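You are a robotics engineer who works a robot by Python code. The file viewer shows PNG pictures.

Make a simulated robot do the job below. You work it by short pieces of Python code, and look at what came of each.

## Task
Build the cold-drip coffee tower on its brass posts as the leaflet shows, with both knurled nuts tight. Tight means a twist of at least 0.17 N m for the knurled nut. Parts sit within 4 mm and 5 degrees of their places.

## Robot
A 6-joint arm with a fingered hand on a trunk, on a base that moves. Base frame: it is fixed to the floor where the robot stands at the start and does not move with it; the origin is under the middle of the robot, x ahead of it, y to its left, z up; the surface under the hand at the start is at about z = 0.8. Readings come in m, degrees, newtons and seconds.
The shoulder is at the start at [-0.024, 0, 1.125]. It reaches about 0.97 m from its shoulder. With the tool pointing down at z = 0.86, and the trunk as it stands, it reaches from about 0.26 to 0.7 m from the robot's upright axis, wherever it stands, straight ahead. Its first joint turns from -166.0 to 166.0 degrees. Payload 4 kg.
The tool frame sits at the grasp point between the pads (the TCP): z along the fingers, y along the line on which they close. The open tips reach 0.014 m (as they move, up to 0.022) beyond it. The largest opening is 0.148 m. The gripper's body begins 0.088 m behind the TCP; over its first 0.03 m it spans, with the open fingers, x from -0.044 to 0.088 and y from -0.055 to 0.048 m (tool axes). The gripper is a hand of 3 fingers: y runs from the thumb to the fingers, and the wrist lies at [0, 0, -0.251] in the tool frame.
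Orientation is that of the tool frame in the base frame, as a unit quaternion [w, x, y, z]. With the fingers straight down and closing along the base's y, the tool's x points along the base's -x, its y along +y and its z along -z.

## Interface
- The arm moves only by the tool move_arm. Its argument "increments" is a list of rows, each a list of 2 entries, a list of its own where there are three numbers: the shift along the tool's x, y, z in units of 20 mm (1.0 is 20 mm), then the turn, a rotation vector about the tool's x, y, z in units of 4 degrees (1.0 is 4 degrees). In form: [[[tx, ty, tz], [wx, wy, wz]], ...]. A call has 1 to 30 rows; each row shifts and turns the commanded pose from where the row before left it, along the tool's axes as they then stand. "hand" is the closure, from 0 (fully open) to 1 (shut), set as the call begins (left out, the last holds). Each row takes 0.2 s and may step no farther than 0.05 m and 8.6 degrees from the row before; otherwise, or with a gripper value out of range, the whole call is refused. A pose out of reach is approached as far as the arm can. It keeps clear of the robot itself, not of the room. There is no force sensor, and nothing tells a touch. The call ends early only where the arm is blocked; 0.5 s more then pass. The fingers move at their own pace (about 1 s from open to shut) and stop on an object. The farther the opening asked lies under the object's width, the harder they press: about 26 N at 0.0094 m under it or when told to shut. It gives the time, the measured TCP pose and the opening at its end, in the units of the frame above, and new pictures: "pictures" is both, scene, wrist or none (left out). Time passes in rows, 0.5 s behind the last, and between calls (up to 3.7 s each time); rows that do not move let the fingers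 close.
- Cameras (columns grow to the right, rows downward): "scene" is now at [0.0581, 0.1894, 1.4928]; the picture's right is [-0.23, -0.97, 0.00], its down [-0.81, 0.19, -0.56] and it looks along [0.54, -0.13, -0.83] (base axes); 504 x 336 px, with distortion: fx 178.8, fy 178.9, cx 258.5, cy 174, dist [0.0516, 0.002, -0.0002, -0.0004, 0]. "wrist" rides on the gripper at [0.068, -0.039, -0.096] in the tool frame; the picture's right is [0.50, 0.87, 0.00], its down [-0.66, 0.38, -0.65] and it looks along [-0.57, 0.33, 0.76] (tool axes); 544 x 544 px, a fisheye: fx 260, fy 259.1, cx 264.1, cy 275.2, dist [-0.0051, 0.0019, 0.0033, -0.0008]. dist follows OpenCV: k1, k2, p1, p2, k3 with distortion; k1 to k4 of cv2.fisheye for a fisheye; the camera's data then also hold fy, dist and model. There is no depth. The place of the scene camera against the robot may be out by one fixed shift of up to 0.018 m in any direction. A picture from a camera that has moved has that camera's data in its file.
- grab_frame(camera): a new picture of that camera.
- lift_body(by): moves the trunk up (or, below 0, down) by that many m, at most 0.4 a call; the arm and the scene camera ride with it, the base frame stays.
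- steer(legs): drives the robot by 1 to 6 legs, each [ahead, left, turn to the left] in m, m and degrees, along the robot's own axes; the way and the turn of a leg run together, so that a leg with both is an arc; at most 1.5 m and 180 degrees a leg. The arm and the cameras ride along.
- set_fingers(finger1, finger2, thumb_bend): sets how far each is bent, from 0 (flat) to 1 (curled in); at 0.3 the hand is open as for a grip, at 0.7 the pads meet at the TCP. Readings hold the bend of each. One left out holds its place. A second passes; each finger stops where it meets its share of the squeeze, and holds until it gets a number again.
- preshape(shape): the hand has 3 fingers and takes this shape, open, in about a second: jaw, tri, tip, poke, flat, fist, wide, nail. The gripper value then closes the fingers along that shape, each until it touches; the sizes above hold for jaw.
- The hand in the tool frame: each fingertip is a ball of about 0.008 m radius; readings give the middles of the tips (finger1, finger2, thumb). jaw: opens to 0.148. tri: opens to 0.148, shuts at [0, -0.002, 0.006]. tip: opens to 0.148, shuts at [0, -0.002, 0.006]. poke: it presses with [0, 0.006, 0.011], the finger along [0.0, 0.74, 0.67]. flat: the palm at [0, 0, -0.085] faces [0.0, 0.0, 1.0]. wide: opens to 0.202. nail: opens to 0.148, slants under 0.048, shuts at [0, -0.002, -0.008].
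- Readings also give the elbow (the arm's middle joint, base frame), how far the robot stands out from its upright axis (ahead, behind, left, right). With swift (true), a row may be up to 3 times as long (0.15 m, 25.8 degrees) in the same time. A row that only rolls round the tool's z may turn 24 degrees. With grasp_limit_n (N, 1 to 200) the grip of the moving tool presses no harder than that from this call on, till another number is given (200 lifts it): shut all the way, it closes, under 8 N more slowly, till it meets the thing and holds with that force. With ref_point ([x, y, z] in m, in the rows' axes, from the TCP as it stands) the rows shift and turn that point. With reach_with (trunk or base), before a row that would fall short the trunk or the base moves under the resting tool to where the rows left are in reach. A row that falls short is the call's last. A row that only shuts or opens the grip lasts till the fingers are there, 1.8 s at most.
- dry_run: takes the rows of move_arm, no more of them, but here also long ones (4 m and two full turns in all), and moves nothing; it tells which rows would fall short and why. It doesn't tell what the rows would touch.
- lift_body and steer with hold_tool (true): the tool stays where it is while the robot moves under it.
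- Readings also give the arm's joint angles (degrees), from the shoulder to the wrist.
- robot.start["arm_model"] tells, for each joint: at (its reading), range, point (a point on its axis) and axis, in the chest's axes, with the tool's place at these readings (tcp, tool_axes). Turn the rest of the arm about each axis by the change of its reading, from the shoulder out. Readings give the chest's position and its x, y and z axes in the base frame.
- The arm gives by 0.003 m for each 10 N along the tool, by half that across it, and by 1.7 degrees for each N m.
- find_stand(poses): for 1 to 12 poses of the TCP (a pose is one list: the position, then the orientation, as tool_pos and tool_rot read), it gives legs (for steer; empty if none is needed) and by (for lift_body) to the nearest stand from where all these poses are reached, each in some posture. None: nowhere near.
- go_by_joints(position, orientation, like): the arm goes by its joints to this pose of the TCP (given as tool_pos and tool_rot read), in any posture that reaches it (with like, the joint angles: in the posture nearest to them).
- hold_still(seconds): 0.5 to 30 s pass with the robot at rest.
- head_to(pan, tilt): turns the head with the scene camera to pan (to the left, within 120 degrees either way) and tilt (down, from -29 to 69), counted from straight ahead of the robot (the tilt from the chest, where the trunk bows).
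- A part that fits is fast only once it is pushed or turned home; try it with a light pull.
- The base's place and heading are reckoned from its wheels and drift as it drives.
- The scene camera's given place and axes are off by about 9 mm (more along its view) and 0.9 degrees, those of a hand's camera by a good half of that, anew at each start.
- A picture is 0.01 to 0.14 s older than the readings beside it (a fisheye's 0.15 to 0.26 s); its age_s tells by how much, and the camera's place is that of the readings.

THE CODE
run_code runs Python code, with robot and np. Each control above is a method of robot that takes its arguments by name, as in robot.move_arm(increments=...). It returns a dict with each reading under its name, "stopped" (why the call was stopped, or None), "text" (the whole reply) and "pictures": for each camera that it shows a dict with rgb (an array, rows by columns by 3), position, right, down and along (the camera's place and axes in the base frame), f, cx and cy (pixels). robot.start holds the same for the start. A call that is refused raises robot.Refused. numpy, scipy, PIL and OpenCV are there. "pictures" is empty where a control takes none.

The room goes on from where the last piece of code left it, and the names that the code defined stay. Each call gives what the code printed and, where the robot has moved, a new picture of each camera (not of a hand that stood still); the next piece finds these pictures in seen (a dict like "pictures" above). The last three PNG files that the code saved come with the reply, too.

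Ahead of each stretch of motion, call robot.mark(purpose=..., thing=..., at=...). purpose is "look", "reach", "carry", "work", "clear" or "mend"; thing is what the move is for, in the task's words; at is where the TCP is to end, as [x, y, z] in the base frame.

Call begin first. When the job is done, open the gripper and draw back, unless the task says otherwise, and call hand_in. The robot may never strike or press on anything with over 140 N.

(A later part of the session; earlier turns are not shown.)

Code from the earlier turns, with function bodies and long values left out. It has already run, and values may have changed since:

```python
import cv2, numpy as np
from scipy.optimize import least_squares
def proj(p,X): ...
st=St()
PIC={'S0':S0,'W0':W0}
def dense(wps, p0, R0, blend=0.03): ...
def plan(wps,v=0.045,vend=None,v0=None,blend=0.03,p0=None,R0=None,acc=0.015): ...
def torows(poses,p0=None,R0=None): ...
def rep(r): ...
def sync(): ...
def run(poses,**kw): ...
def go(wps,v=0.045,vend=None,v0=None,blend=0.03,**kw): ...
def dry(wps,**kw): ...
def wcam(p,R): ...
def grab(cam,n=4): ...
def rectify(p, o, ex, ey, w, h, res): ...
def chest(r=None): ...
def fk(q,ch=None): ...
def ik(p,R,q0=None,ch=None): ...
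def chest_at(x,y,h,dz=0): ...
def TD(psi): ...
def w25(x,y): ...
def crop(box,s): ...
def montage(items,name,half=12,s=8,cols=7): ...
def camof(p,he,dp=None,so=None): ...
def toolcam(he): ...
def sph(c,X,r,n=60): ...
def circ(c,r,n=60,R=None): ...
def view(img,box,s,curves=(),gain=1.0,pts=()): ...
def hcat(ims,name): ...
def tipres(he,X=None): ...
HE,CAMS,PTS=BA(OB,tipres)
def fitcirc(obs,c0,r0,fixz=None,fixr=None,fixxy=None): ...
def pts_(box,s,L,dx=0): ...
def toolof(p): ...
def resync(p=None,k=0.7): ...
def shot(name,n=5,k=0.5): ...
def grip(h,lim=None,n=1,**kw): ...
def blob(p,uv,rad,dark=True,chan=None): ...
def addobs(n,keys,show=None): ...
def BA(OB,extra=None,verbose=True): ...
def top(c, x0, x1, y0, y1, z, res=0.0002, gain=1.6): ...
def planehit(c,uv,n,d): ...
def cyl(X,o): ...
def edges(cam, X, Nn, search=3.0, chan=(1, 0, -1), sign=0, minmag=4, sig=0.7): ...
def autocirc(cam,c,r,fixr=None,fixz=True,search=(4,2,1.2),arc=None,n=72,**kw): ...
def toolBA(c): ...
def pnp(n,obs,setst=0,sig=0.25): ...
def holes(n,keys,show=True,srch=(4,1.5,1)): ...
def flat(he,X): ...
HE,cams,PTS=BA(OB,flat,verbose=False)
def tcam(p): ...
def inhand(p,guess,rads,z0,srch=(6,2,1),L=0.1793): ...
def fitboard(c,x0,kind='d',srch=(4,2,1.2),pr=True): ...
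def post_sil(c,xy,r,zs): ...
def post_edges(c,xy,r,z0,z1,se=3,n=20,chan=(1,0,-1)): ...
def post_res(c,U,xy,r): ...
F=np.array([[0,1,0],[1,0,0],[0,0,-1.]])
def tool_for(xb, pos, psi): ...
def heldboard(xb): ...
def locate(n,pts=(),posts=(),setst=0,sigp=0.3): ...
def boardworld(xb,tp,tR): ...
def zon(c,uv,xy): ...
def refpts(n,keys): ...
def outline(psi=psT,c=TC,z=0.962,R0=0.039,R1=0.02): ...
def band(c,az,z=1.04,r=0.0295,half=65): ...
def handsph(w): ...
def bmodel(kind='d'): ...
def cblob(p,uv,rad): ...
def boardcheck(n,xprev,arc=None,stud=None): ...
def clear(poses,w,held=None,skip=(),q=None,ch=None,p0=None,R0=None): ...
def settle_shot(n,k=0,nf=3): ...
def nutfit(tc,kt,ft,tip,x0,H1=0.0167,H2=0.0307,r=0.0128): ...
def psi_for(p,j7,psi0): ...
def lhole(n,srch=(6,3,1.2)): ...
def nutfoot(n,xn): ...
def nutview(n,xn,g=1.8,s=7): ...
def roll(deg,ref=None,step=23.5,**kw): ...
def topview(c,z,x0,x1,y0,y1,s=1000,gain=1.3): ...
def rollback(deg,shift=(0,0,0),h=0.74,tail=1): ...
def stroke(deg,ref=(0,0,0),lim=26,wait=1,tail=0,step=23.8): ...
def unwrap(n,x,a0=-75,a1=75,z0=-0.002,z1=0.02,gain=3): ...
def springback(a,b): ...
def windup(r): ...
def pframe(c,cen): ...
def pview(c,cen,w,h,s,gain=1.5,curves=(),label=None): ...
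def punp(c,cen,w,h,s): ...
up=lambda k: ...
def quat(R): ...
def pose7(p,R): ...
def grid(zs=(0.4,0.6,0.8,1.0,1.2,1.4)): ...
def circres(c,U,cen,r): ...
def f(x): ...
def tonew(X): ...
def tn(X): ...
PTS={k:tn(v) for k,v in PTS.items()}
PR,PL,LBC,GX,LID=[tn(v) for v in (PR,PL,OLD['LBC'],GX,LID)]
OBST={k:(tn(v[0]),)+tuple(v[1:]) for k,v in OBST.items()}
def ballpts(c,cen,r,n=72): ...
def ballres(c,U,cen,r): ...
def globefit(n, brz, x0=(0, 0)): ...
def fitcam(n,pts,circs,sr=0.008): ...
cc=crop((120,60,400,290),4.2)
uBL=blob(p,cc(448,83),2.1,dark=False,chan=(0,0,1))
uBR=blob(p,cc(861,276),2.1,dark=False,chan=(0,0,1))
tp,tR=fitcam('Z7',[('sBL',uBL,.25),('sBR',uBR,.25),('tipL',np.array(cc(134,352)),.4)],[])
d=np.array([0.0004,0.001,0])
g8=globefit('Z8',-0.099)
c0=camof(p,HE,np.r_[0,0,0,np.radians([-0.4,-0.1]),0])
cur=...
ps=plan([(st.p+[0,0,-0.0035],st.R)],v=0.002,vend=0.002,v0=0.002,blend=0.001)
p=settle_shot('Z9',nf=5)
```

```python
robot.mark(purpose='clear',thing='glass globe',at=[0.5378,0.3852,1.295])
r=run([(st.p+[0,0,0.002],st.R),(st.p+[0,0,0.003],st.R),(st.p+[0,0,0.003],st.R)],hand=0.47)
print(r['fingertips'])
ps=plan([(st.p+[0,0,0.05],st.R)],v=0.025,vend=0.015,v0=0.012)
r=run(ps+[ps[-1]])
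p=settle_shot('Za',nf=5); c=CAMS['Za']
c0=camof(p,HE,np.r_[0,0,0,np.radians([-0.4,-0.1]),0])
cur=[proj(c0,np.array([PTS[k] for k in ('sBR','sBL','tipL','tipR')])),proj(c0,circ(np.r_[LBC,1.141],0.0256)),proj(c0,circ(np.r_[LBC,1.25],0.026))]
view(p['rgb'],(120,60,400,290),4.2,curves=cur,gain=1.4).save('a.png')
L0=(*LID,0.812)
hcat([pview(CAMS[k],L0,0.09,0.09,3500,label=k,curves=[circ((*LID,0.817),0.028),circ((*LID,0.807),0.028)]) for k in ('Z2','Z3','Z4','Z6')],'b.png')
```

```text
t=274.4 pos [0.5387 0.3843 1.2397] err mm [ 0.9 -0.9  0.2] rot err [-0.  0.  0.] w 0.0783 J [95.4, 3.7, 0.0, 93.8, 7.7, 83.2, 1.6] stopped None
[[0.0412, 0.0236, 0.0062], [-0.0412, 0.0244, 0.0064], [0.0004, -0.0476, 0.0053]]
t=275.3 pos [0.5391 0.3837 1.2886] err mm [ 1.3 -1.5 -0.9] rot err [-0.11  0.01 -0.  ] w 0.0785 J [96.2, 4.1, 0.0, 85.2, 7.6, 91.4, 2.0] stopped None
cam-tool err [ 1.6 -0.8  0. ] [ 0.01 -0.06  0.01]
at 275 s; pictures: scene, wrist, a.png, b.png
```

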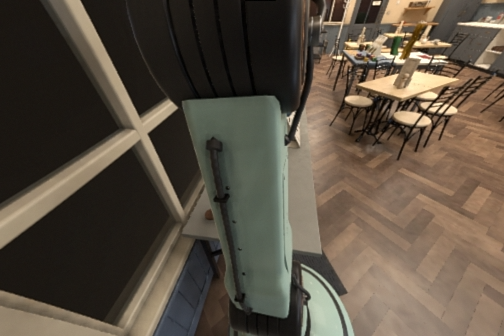

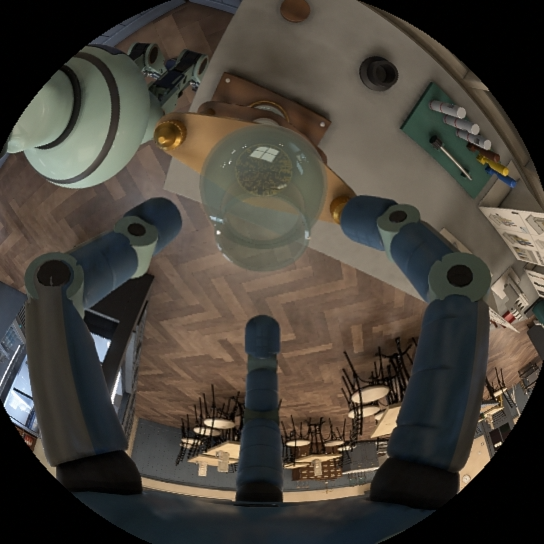

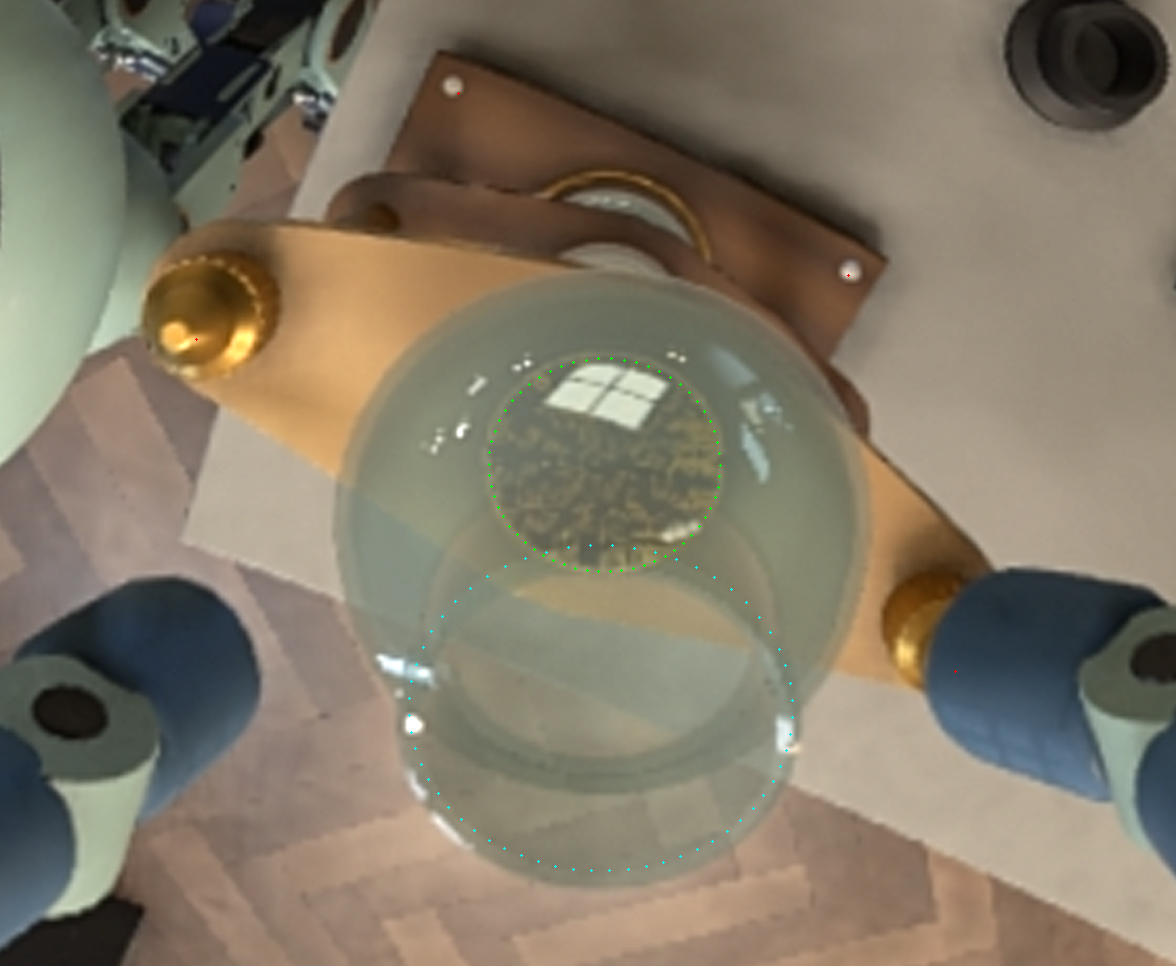

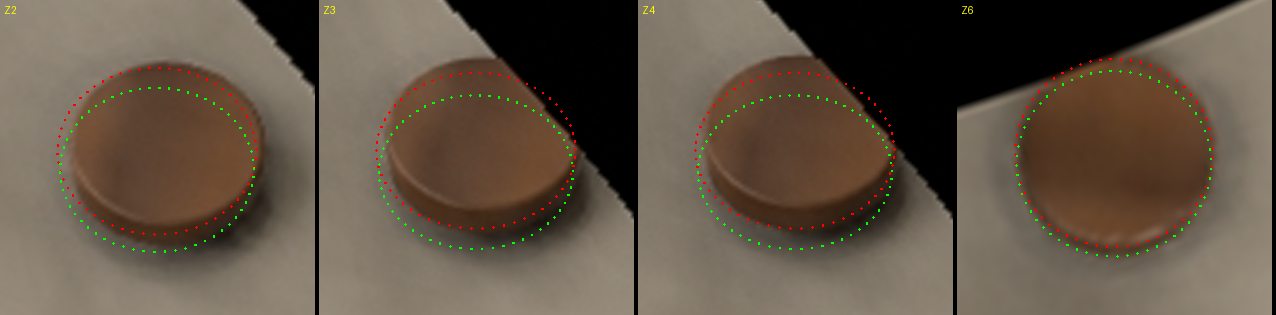

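```python
OBST['globe']=(LBC.copy(),1.141,1.225,0.049); OBST['neck']=(LBC.copy(),1.22,1.252,0.026); OBST['holder']=(GX.copy(),0.8,0.845,0.036)
LID=np.array([0.7915,0.4225]); psL=-60.0
wps=[((0.60,0.395,1.30),TD(-94)),((0.70,0.41,1.28),TD(-87)),((0.775,0.42,1.13),TD(-75)),((*LID,0.96),TD(-64)),((*LID,0.862),TD(psL))]
ps=plan(wps,v=0.046,vend=0.01,v0=0.02,blend=0.03); clear(ps,0.079)
d=robot.dry_run(increments=torows(ps+[(np.r_[LID,0.8165],TD(psL))]))['text']; print(d)
if d.startswith('every'):
    robot.mark(purpose='reach',thing='wooden lid',at=[LID[0],LID[1],0.862])
    r=run(ps+[ps[-1]])
    p=settle_shot('Zb',nf=5); c=CAMS['Zb']; print(toolBA(c)[0])
    view(p['rgb'],(190,130,340,280),6.5,curves=[proj(c,circ((*LID,0.817),0.028)),proj(c,circ((*LID,0.807),0.028))],gain=1.6).save('a.png')
```

```text
15 rows; clear {'neck': (0.025, 0, 23), 'wall': (0.044, 14, 3)} ik 0.0 qend [ 54.  33.   0. 115.  13.  28.  -6.] J7 -6.0 13.0 J6min 28.0
every row is in reach
fingertips at the last pose, as now bent (base frame): [[0.838, 0.422, 0.811], [0.768, 0.38, 0.811], [0.768, 0.462, 0.812]]
t=278.7 pos [0.7923 0.4217 0.8648] err mm [ 0.8 -0.8  2.8] rot err [ 0.11  0.03 -0.2 ] w 0.0786 J [54.5, 32.7, 0.0, 114.5, 12.9, 29.0, -6.0] stopped None
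cam-tool err [ 0.5 -0.1  2.7] [ 0.21  0.04 -0.  ]
[0.792  0.4224 0.8647]
at 279 s; pictures: scene, wrist, a.png
```

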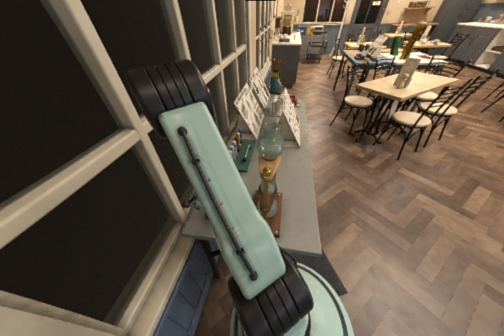

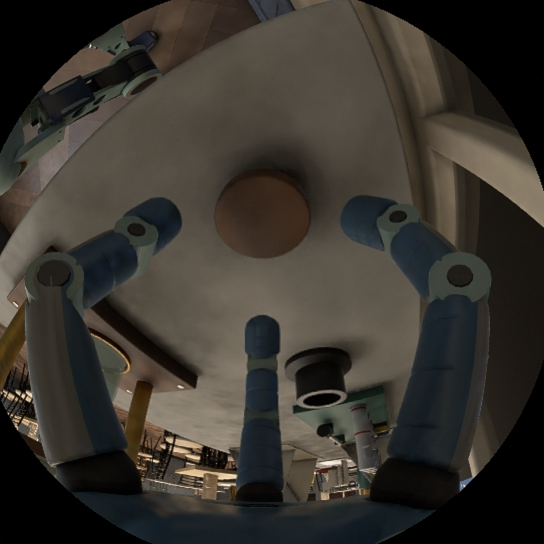

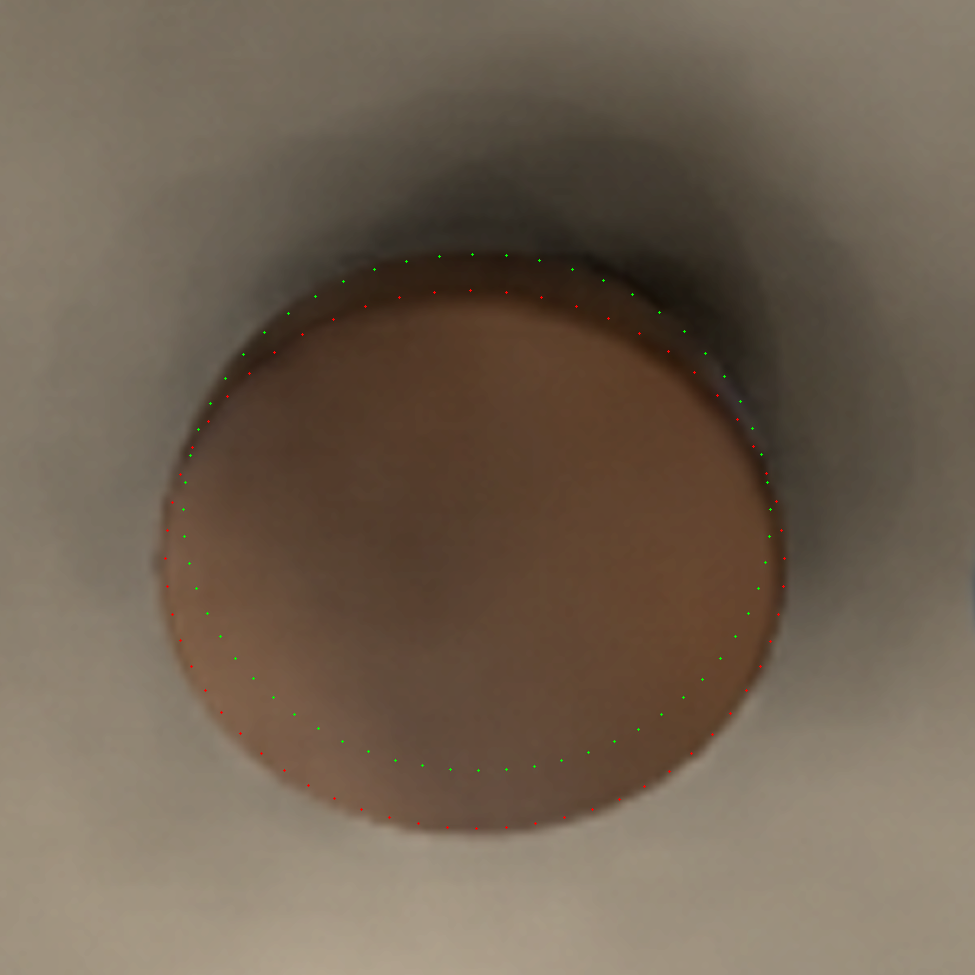

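```python
robot.mark(purpose='reach',thing='wooden lid',at=[LID[0],LID[1],0.819])
d=np.array([-0.0005,0.0001,0])
ps=plan([(st.p+d+[0,0,-0.0452],st.R)],v=0.018,vend=0.004,v0=0.012)
r=run(ps+[ps[-1]])
p=settle_shot('Zc',nf=5); c=CAMS['Zc']; tp,tR=toolBA(c); print(tp)
def lidfit(c,cen,r=None,fixz=True):
    az=np.degrees(np.arctan2(*(c['position'][:2]-cen[:2])[::-1]))
    return autocirc(c,cen,0.028,chan=(1,0,-1.15),sign=-1,search=(5,3,1.2),arc=(az+85,az+275),n=50,minmag=1.5,fixr=r)
ob=lidfit(CAMS['Zb'],np.r_[LID,0.817]); oc=lidfit(c,np.r_[LID,0.817]); print(ob[:3],oc[:3])
print(fitcirc([(CAMS['Zb'],ob[3]),(c,oc[3])],ob[0],0.028))
view(p['rgb'],(170,150,360,340),5.2,curves=[proj(c,circ((*LID,0.817),0.028)),proj(c,circ((*LID,0.807),0.028)),oc[3]],gain=1.6).save('a.png')
```

```text
t=279.7 pos [0.7909 0.4218 0.819 ] err mm [-0.1 -0.8  2.2] rot err [ 0.11  0.03 -0.2 ] w 0.0786 J [54.0, 38.7, 0.0, 114.0, 15.6, 23.6, -8.4] stopped None
cam-tool err [ 1.3 -2.8  0.8] [ 0.15 -0.1  -0.05]
[0.7923 0.4198 0.8176]
(array([0.7909, 0.4224, 0.817 ]), 0.0284, 0.15) (array([0.7933, 0.4211, 0.817 ]), 0.0275, 0.23)
(array([0.7912, 0.4194, 0.8134]), 0.029, 1.68)
at 280 s; pictures: scene, wrist, a.png
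```

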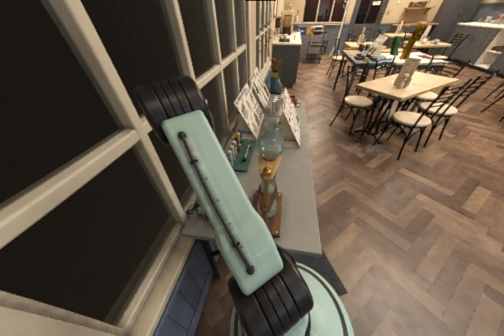

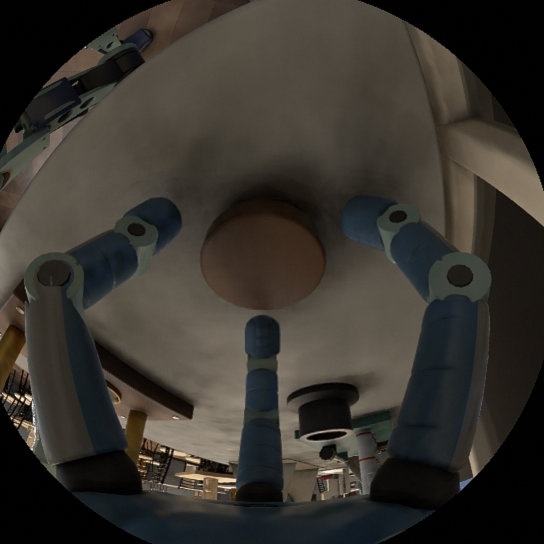

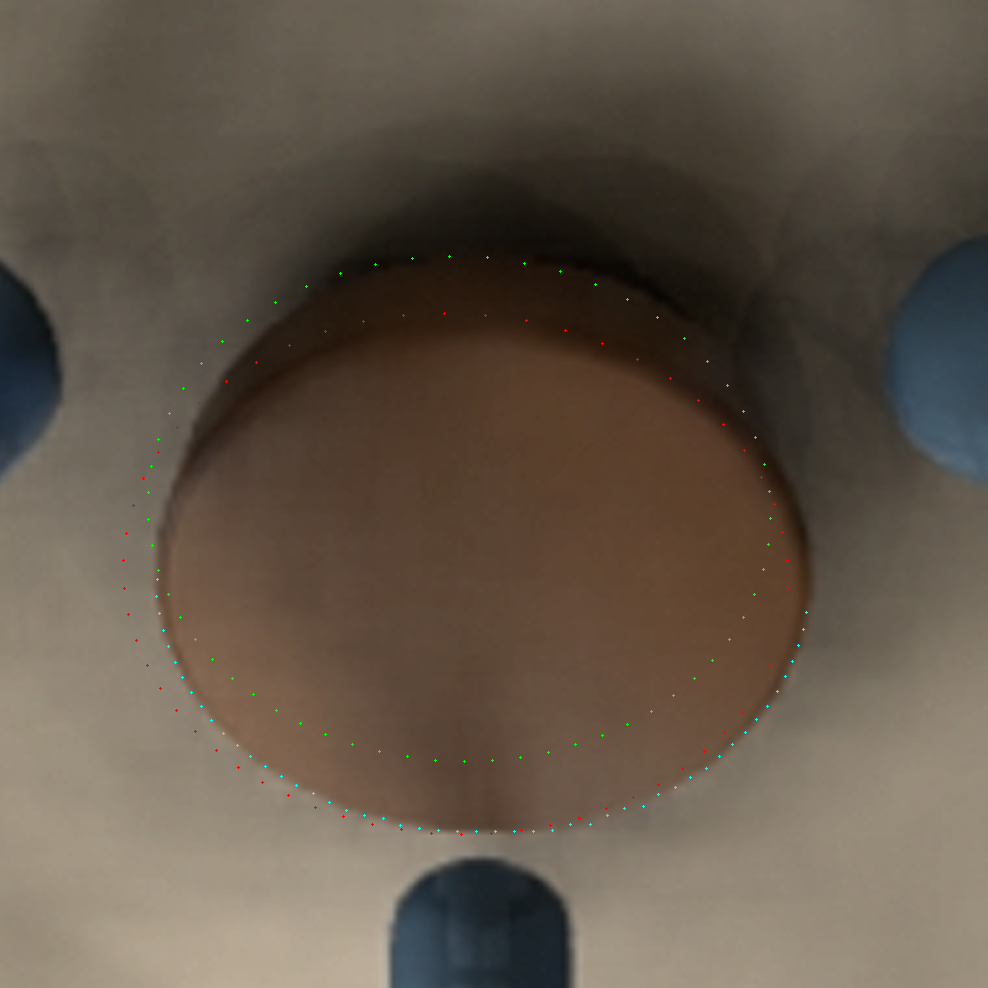

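```python
tc=tcam(PIC['Zc']); f0=fitcirc([(tc,oc[3])],np.array([0,0,-0.002]),0.028,fixr=0.028); print(f0)
q=st.p+[0,0,-0.0015]
r=run([(q,st.R)]*5,hand=1.0,grasp_limit_n=18); print(r['fingertips'])
p=settle_shot('Zd',nf=5); tc=tcam(p)
ol=lidfit(tc,np.array([0,0,-0.001])); f1=fitcirc([(tc,ol[3])],ol[0],0.028,fixr=0.028); print(ol[:3],f1)
view(p['rgb'],(170,150,360,340),5.2,curves=[proj(tc,circ(f1[0],0.028)),proj(tc,circ(f1[0]-[0,0,0.0105],0.028)),ol[3]],gain=1.6).save('a.png')
```

```text
(array([ 0.0001,  0.0003, -0.0022]), 0.028, 0.23)
t=281.2 pos [0.7919 0.4211 0.8172] err mm [ 0.9 -1.5  1.9] rot err [ 0.03 -0.11 -0.2 ] w 0.0505 J [53.8, 38.9, 0.0, 113.9, 15.6, 23.6, -8.3] stopped None
[[0.03, 0.0167, 0.0063], [-0.0294, 0.0174, 0.0063], [-0.0002, -0.032, 0.0057]]
cam-tool err [ 0.3 -1.7  2.6] [ 0.12  0.03 -0.  ]
(array([ 0.0029, -0.004 , -0.001 ]), 0.029, 0.18) (array([ 0.0015, -0.0015,  0.0021]), 0.028, 0.18)
at 281 s; pictures: scene, wrist, a.png
```

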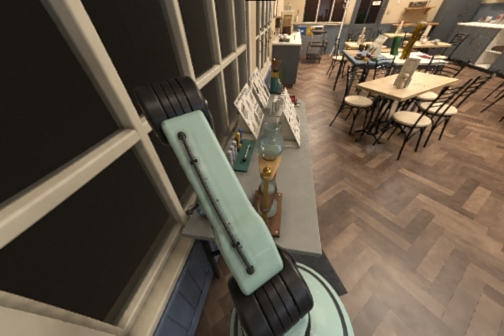

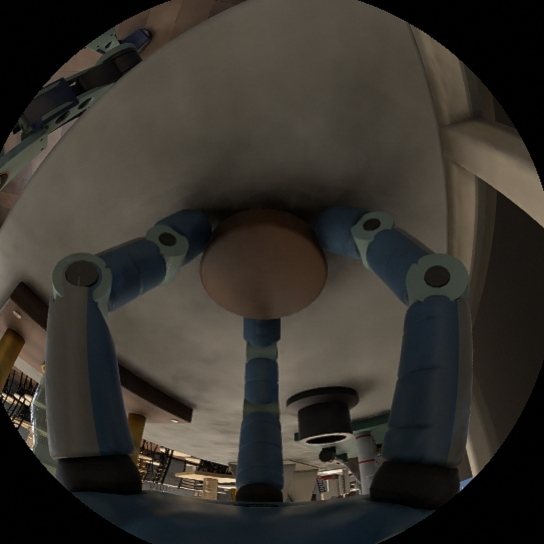

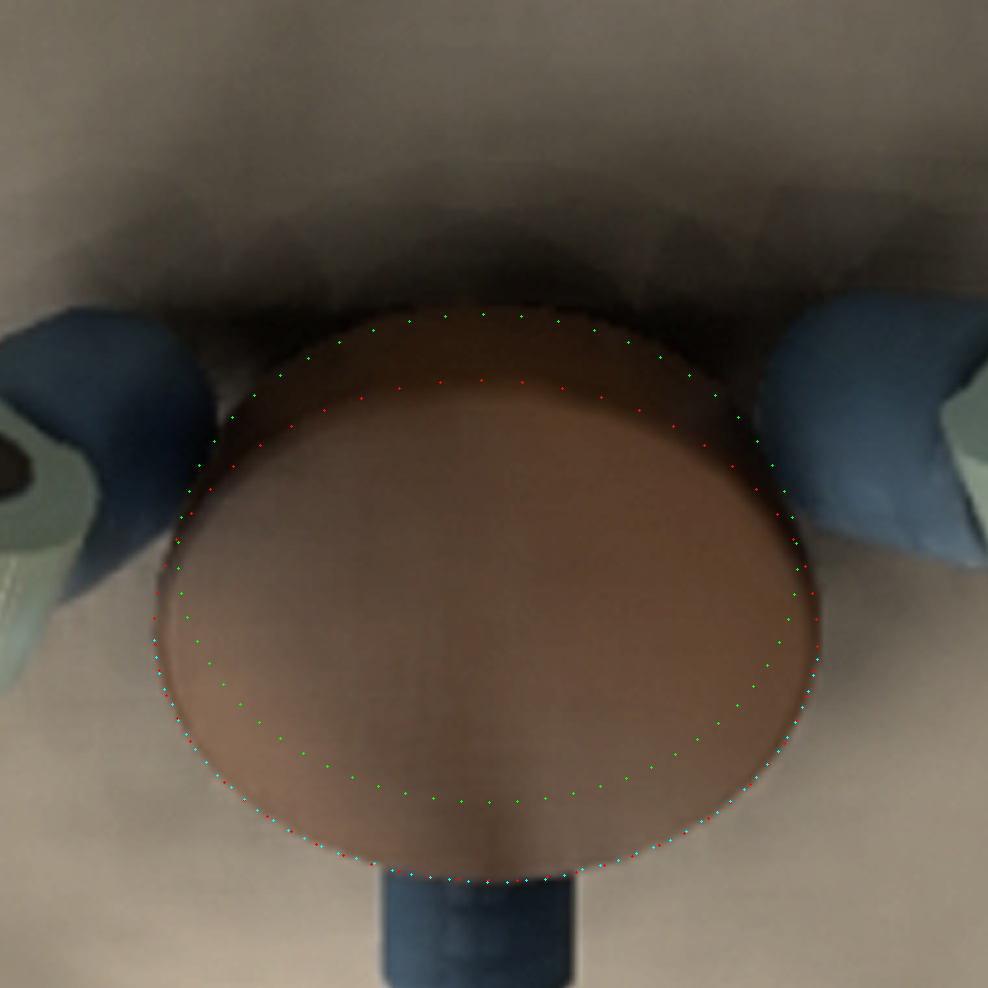

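```python
robot.mark(purpose='carry',thing='wooden lid',at=[LID[0],LID[1],0.88])
ps=[(st.p,st.R)]+plan([(st.p+[0,0,0.06],st.R)],v=0.025,vend=0.02,v0=0.006,acc=0.006)
r=run(ps); print(r['fingertips'])
p=settle_shot('Ze',nf=5); tc=tcam(p)
ol=lidfit(tc,np.array([0.001,-0.001,0.001])); f1=fitcirc([(tc,ol[3])],ol[0],0.028,fixr=0.028); print(ol[:3],f1)
view(p['rgb'],(170,150,360,340),5.2,curves=[proj(tc,circ(f1[0],0.028)),proj(tc,circ(f1[0]-[0,0,0.0105],0.028)),ol[3]],gain=1.6).save('a.png')
```

```text
t=282.6 pos [0.7904 0.4208 0.8757] err mm [-0.6 -1.8  0.4] rot err [-0.08 -0.14 -0.09] w 0.0498 J [54.8, 31.0, 0.0, 114.9, 12.5, 30.2, -5.8] stopped None
[[0.0301, 0.0169, 0.0065], [-0.0281, 0.0163, 0.0059], [0.0003, -0.0319, 0.0048]]
cam-tool err [-1.8 -0.6  0.9] [ 0.07 -0.19 -0.01]
(array([ 0.0026, -0.0031,  0.001 ]), 0.0287, 0.25) (array([ 0.0017, -0.0015,  0.003 ]), 0.028, 0.25)
at 283 s; pictures: scene, wrist, a.png
```

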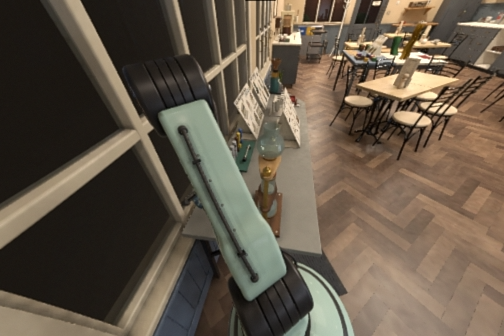

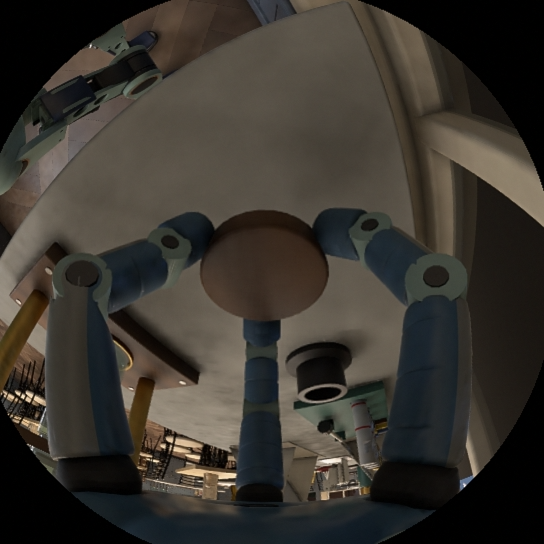

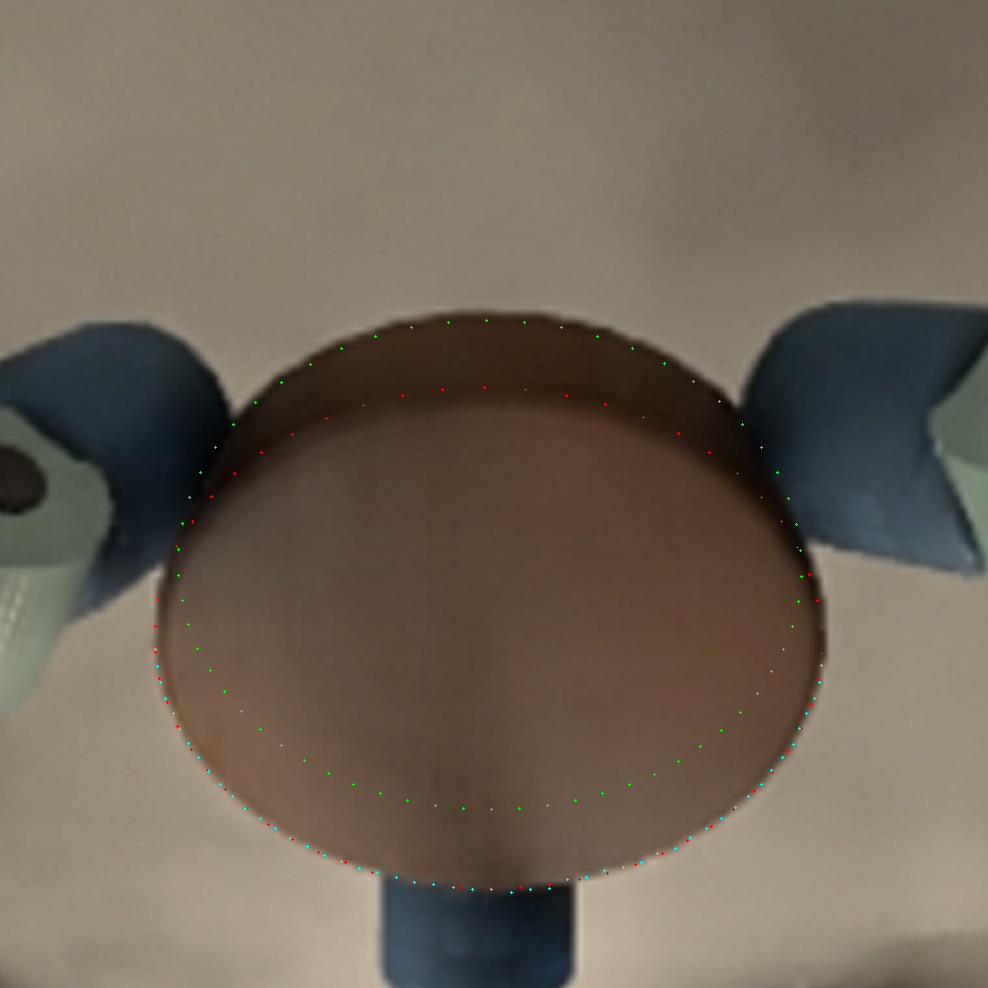

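```python
xl=np.array([0.0017,-0.0015,0.003]); off=(st.R@F.T@xl)[:2]; T=LBC+[0.0015,0.002]-off; print(off,T)
wps=[((0.785,0.42,1.05),st.R),((0.74,0.41,1.24),st.R),((0.645,0.397,1.31),st.R),((*T,1.305),st.R),((*T,1.285),st.R)]
ps=plan(wps,v=0.045,vend=0.006,v0=0.02,blend=0.025,acc=0.012); clear(ps,0.05,held=np.array([[0.015*np.cos(a),0.015*np.sin(a),0.004,0.014] for a in np.arange(0,6.2,0.78)]))
d=robot.dry_run(increments=torows(ps))['text']; print(d)
if d.startswith('every'):
    robot.mark(purpose='carry',thing='wooden lid',at=[T[0],T[1],1.285])
    r=run(ps+[ps[-1]])
    p=settle_shot('Zf',nf=5); c=CAMS['Zf']; tp,tR=toolBA(c); print(tp); tc=tcam(p)
    c0=camof(p,HE,np.r_[0,0,0,np.radians([-0.4,-0.1]),0])
    cur=[proj(c0,np.array([PTS[k] for k in ('sBR','sBL','sFL','tipL','tipR')])),proj(c0,circ(np.r_[LBC,1.141],0.0256)),proj(c0,circ(np.r_[LBC,1.251],0.026)),proj(tc,circ(xl,0.028))]
    view(p['rgb'],(140,60,400,330),4,curves=cur,gain=1.5).save('a.png')
```

```text
[-0.0004 -0.0022] [0.538  0.3865]
16 rows; clear {'globe': (0.042, 15, 44), 'neck': (0.015, 15, 44)} ik 0.0 qend [ 96.   4.   0.  87.   8.  91. -37.] J7 -37.0 -3.0 J6min 33.0
every row is in reach
fingertips at the last pose, as now bent (base frame): [[0.572, 0.386, 1.28], [0.522, 0.358, 1.28], [0.523, 0.413, 1.281]]
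t=286.3 pos [0.5393 0.3877 1.2848] err mm [ 1.3  1.2 -0.2] rot err [ 0.25 -0.05 -0.2 ] w 0.05 J [96.2, 3.8, 0.0, 86.4, 7.6, 90.7, -36.6] stopped None
cam-tool err [-0.9 -0.3 -0.6] [0.18 0.   0.08]
[0.5371 0.3862 1.2844]
at 286 s; pictures: scene, wrist, a.png
```

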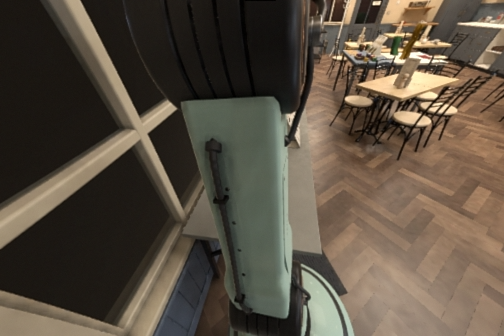

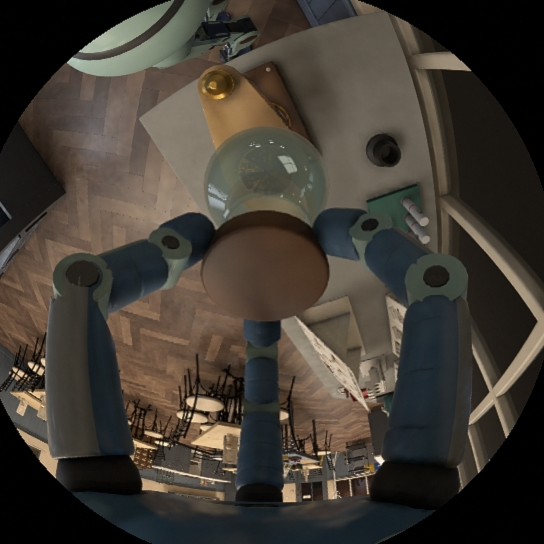

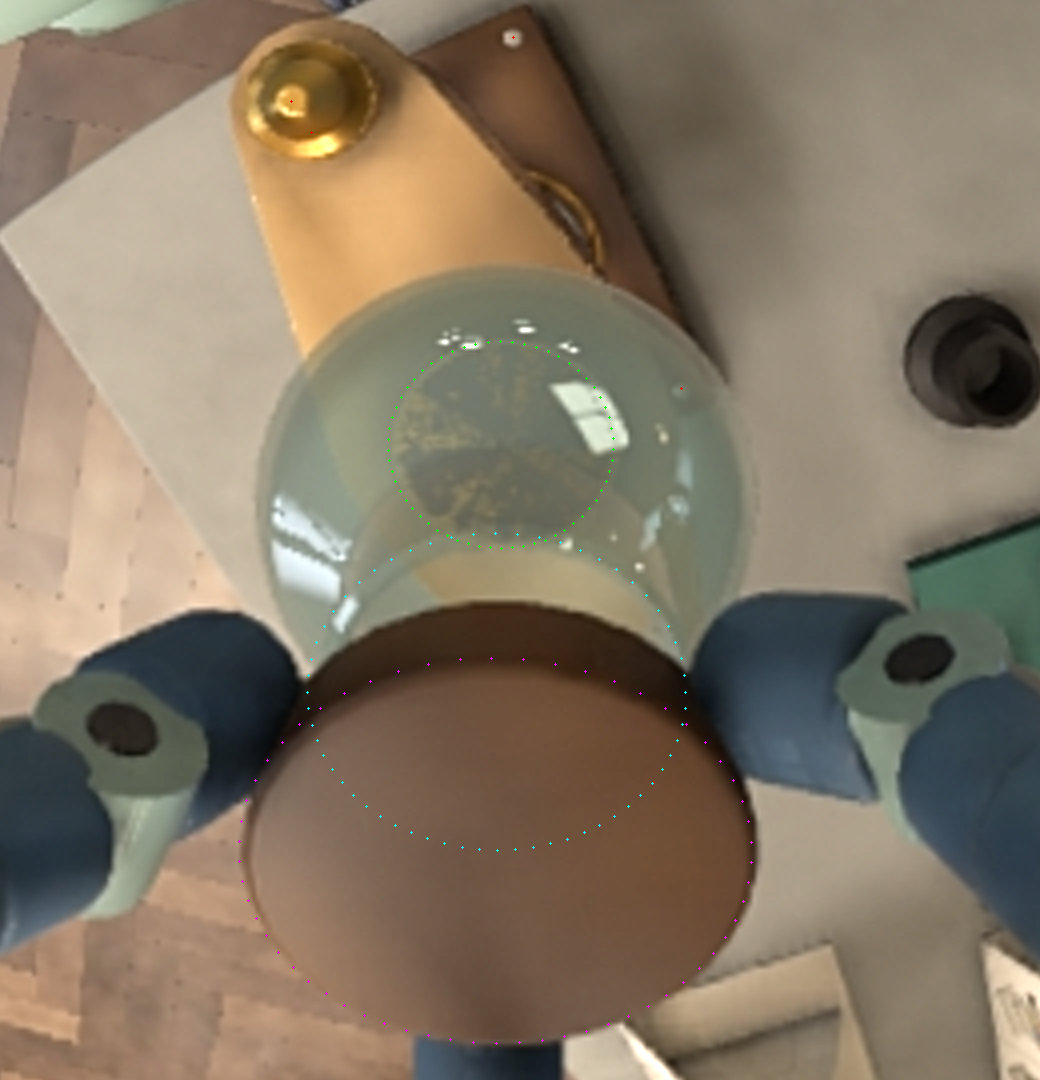

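```python
cc=crop((140,60,400,330),4)
uBL=blob(p,cc(513,38),2.2,dark=False,chan=(0,0,1))
tp,tR=fitcam('Zf',[('sBL',uBL,.25),('sBR',np.array(cc(680,392)),.5),('tipL',np.array(cc(292,101)),.35)],[])
c=CAMS['Zf']
ol=lidfit(tc,xl); f1=fitcirc([(tc,ol[3])],ol[0],0.028,fixr=0.028); print(f1)
print('lid',tp+tR@F.T@f1[0],'hole',LBC)
# ball silhouette
def ballfit(c,cen,r,a0,a1):
    for se in (3,1.5):
        X,N=ballpts(c,cen,r,120); t=np.linspace(0,360,120,endpoint=False); k=(t>=a0)|(t<=a1) if a0>a1 else (t>=a0)&(t<=a1)
        U,m=edges(c,X[k],N[k],se,chan=(1,-1,0),sign=1,minmag=1.0)
        s=least_squares(lambda x:ballres(c,U,np.r_[x[:2],cen[2]],x[2]),np.r_[cen[:2],r],loss='cauchy',f_scale=.4,x_scale=1e-3); cen=np.r_[s.x[:2],cen[2]]; r=s.x[2]
    return cen,r,U
b=ballfit(c,np.r_[LBC,1.183],0.0485,165,15); print(b[:2],len(b[2]))
inn=autocirc(c,np.r_[LBC,1.251],0.023,chan=(1,0,-1),sign=-1,search=(2.5,1.5),arc=(20,100),n=30,minmag=1,fixr=0.023); print(inn[:3])
view(p['rgb'],(195,115,335,255),7,curves=[b[2],proj(c,circ(np.r_[LBC,1.251],0.026)),proj(c,circ(np.r_[LBC,1.251],0.023)),inn[3],proj(c,circ(np.r_[LBC,1.141],0.0256))],gain=1.5).save('a.png')
# the same inner rim, seen in the hand earlier
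t4=tcam(PIC['Z4']); i4=autocirc(t4,np.array([-0.0003,-0.0004,0.0105]),0.023,chan=(1,1,1),sign=-1,search=(2.5,1.5),arc=(90,150),n=30,minmag=1,fixr=0.023); print(i4[:3])
```

```text
Zf [-0.8 -0.2 -0.5] [-0.36 -0.26  0.1 ] cost 1.1 tool [0.5368 0.3854 1.2841] tilt [-0.18 -0.26  0.18]
(array([ 0.0018, -0.0012,  0.0036]), 0.028, 0.29)
lid [0.5367 0.3833 1.2877] hole [0.536  0.3823]
(array([0.5381, 0.3841, 1.183 ]), np.float64(0.046862004861736944)) 53
(array([0.5374, 0.3829, 1.251 ]), 0.023, 0.41)
(array([-0.0004,  0.0007,  0.0105]), 0.023, 0.33)
at 286 s; pictures: a.png
```

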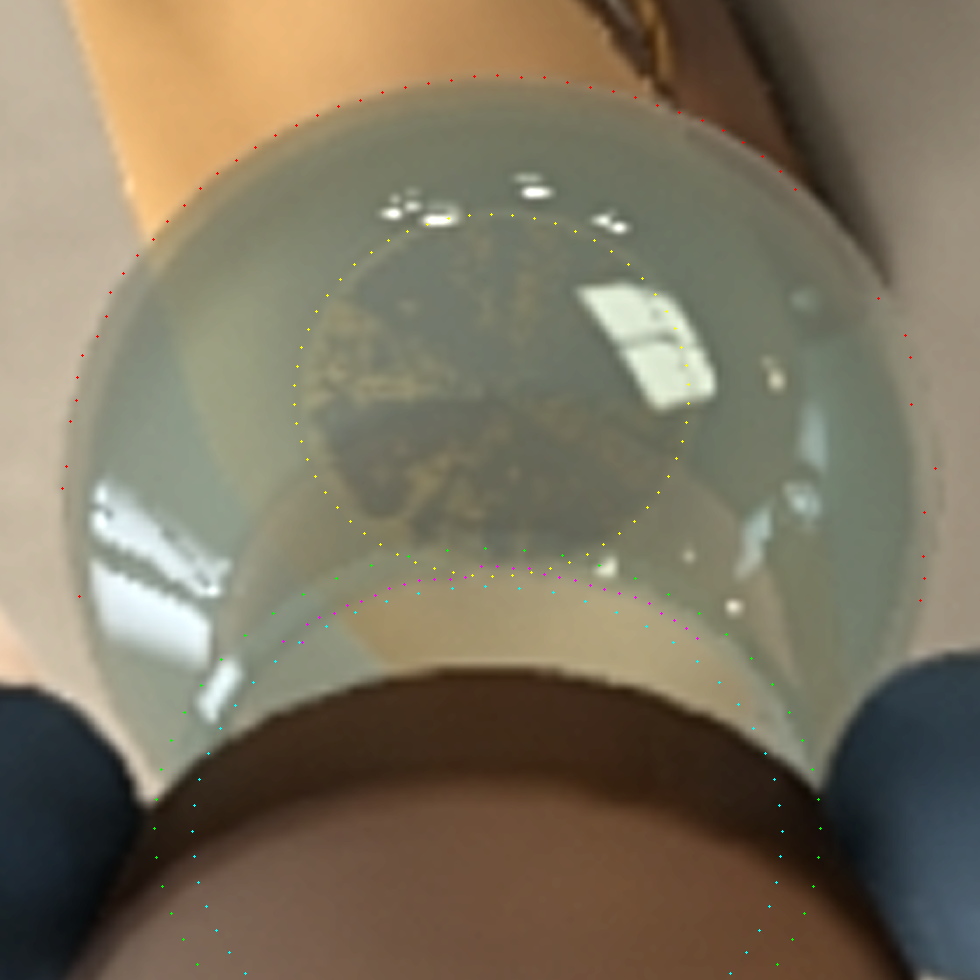

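```python
robot.mark(purpose='carry',thing='wooden lid',at=[0.538,0.3857,1.262])
d=np.array([0.0001,-0.0008,0])
ps=plan([(st.p+d+[0,0,-0.008],st.R),(st.p+d+[0,0,-0.0225],st.R)],v=0.006,vend=0.002,v0=0.006,blend=0.001,acc=0.001)
r=run(ps+[ps[-1]]); print(r['fingertips'])
p=settle_shot('Zg',nf=5); c=CAMS['Zg']; tc=tcam(p)
ol=lidfit(tc,xl); f2=fitcirc([(tc,ol[3])],ol[0],0.028,fixr=0.028); print(f2)
c0=camof(p,HE,np.r_[0,0,0,np.radians([-0.38,-0.2]),0])
view(p['rgb'],(160,70,370,330),4.2,curves=[proj(c0,np.array([PTS[k] for k in ('sBR','sBL','tipL')])),proj(c0,circ(np.r_[LBC,1.141],0.0256)),proj(c0,circ(np.r_[LBC,1.2505],0.026)),proj(tc,circ(f1[0],0.028))],gain=1.5).save('a.png')
```

```text
t=287.9 pos [0.5377 0.3859 1.2636] err mm [-0.4  0.2  1.1] rot err [ 0.11  0.03 -0.2 ] w 0.05 J [95.8, 3.6, 0.0, 90.2, 7.6, 87.0, -36.7] stopped None
[[0.0298, 0.017, 0.0045], [-0.0284, 0.0157, 0.0048], [0.0003, -0.0319, 0.0048]]
cam-tool err [-1.6 -0.9 -0.8] [ 0.14 -0.04 -0.04]
(array([ 0.0014, -0.0008,  0.004 ]), 0.028, 0.34)
at 288 s; pictures: scene, wrist, a.png
```

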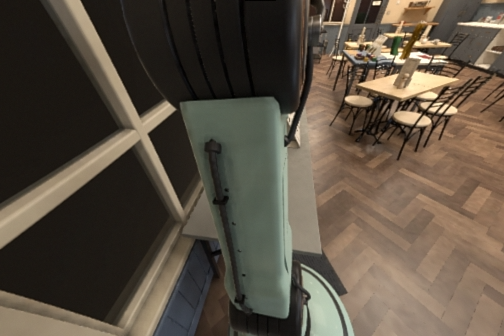

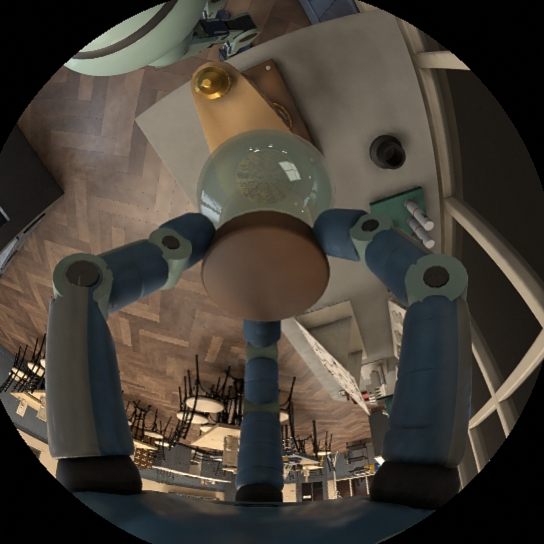

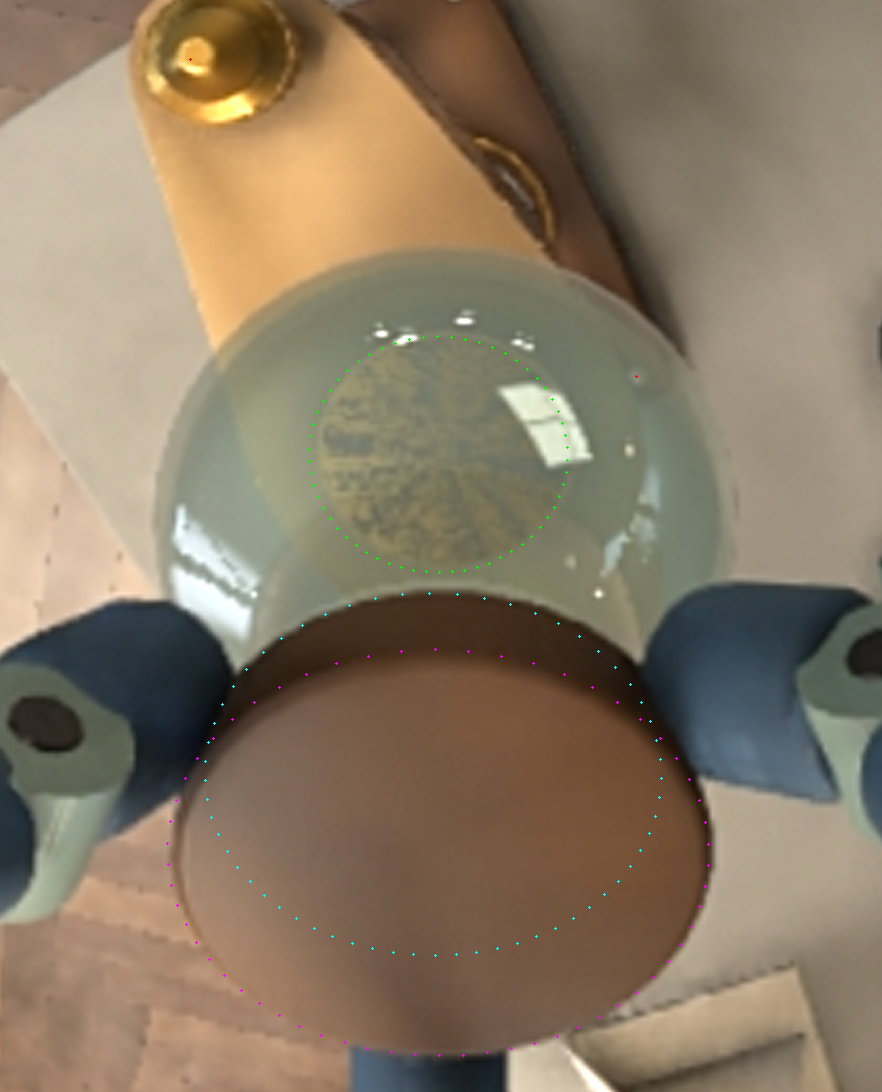

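```python
robot.mark(purpose='carry',thing='wooden lid',at=[0.538,0.3857,1.257])
ps=plan([(st.p+[0,0,-0.006],st.R)],v=0.002,vend=0.002,v0=0.002,blend=0.001)
r=run(ps+[ps[-1]]); print(r['fingertips'])
p=settle_shot('Zh',nf=5); c=CAMS['Zh']; tc=tcam(p)
ol=lidfit(tc,xl); f3=fitcirc([(tc,ol[3])],ol[0],0.028,fixr=0.028); print(f3)
hcat([view(PIC[k]['rgb'],(180,60,350,330),3.6,gain=1.5) for k in ('Zg','Zh')],'a.png')
```

```text
t=288.8 pos [0.5377 0.3854 1.2589] err mm [-0.4 -0.3  2.4] rot err [ 0.11  0.03 -0.2 ] w 0.05 J [95.6, 3.7, 0.0, 91.0, 7.6, 86.1, -36.5] stopped None
[[0.0298, 0.017, 0.0045], [-0.0274, 0.0169, 0.0054], [0.0003, -0.0319, 0.0048]]
cam-tool err [ 0.5 -1.6  1. ] [ 0.13 -0.07 -0.09]
(array([ 0.0019, -0.0013,  0.0035]), 0.028, 0.3)
at 289 s; pictures: scene, wrist, a.png
```

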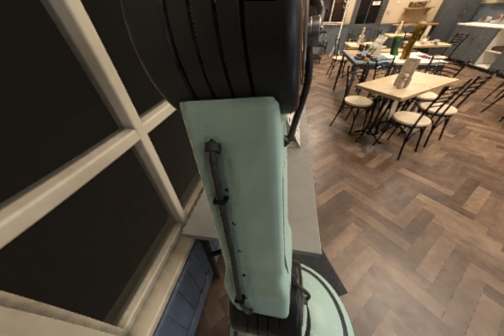

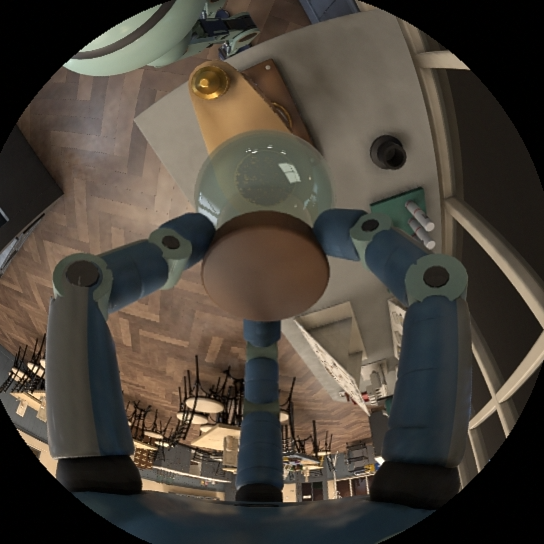

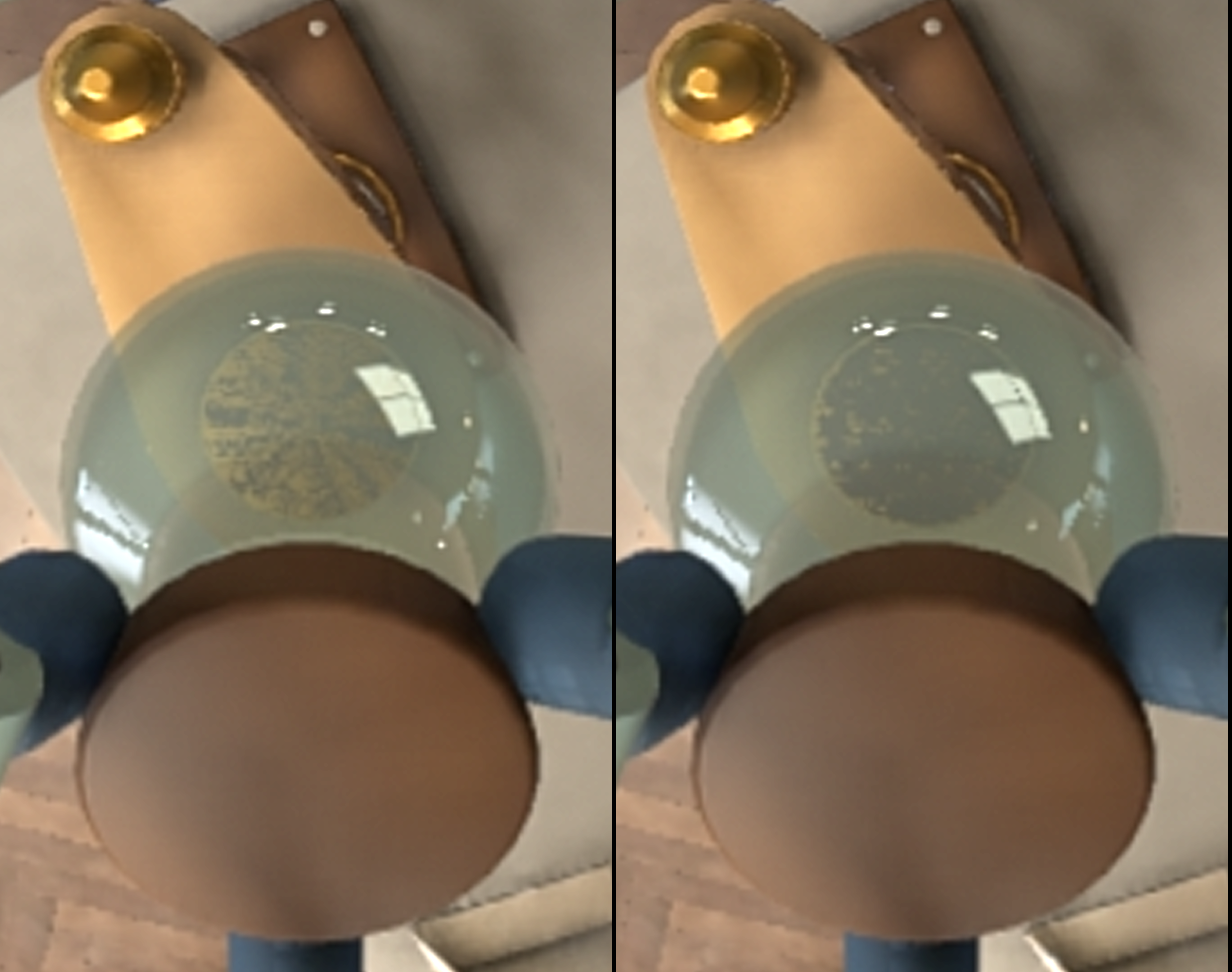

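```python
robot.mark(purpose='work',thing='wooden lid',at=[0.538,0.3857,1.257])
r=run([(st.p+[0,0,-0.002],st.R)]*2); print(r['fingertips'])
p=settle_shot('Zi',nf=5); c=CAMS['Zi']; tc=tcam(p)
ol=lidfit(tc,xl); f4=fitcirc([(tc,ol[3])],ol[0],0.028,fixr=0.028); print(f4)
hcat([view(PIC[k]['rgb'],(180,60,350,330),3.6,gain=1.5) for k in ('Zh','Zi')],'a.png')
```

```text
t=289.3 pos [0.5377 0.385  1.2573] err mm [-0.4 -0.7  2.8] rot err [ 0.03 -0.11 -0.2 ] w 0.05 J [95.6, 3.6, 0.0, 91.2, 7.6, 85.9, -36.6] stopped None
[[0.0298, 0.017, 0.0045], [-0.0282, 0.017, 0.0058], [0.0003, -0.0319, 0.0048]]
cam-tool err [-1.1  0.1  0.7] [ 0.04 -0.04 -0.03]
(array([ 0.0017, -0.001 ,  0.0038]), 0.028, 0.3)
at 289 s; pictures: scene, wrist, a.png
```

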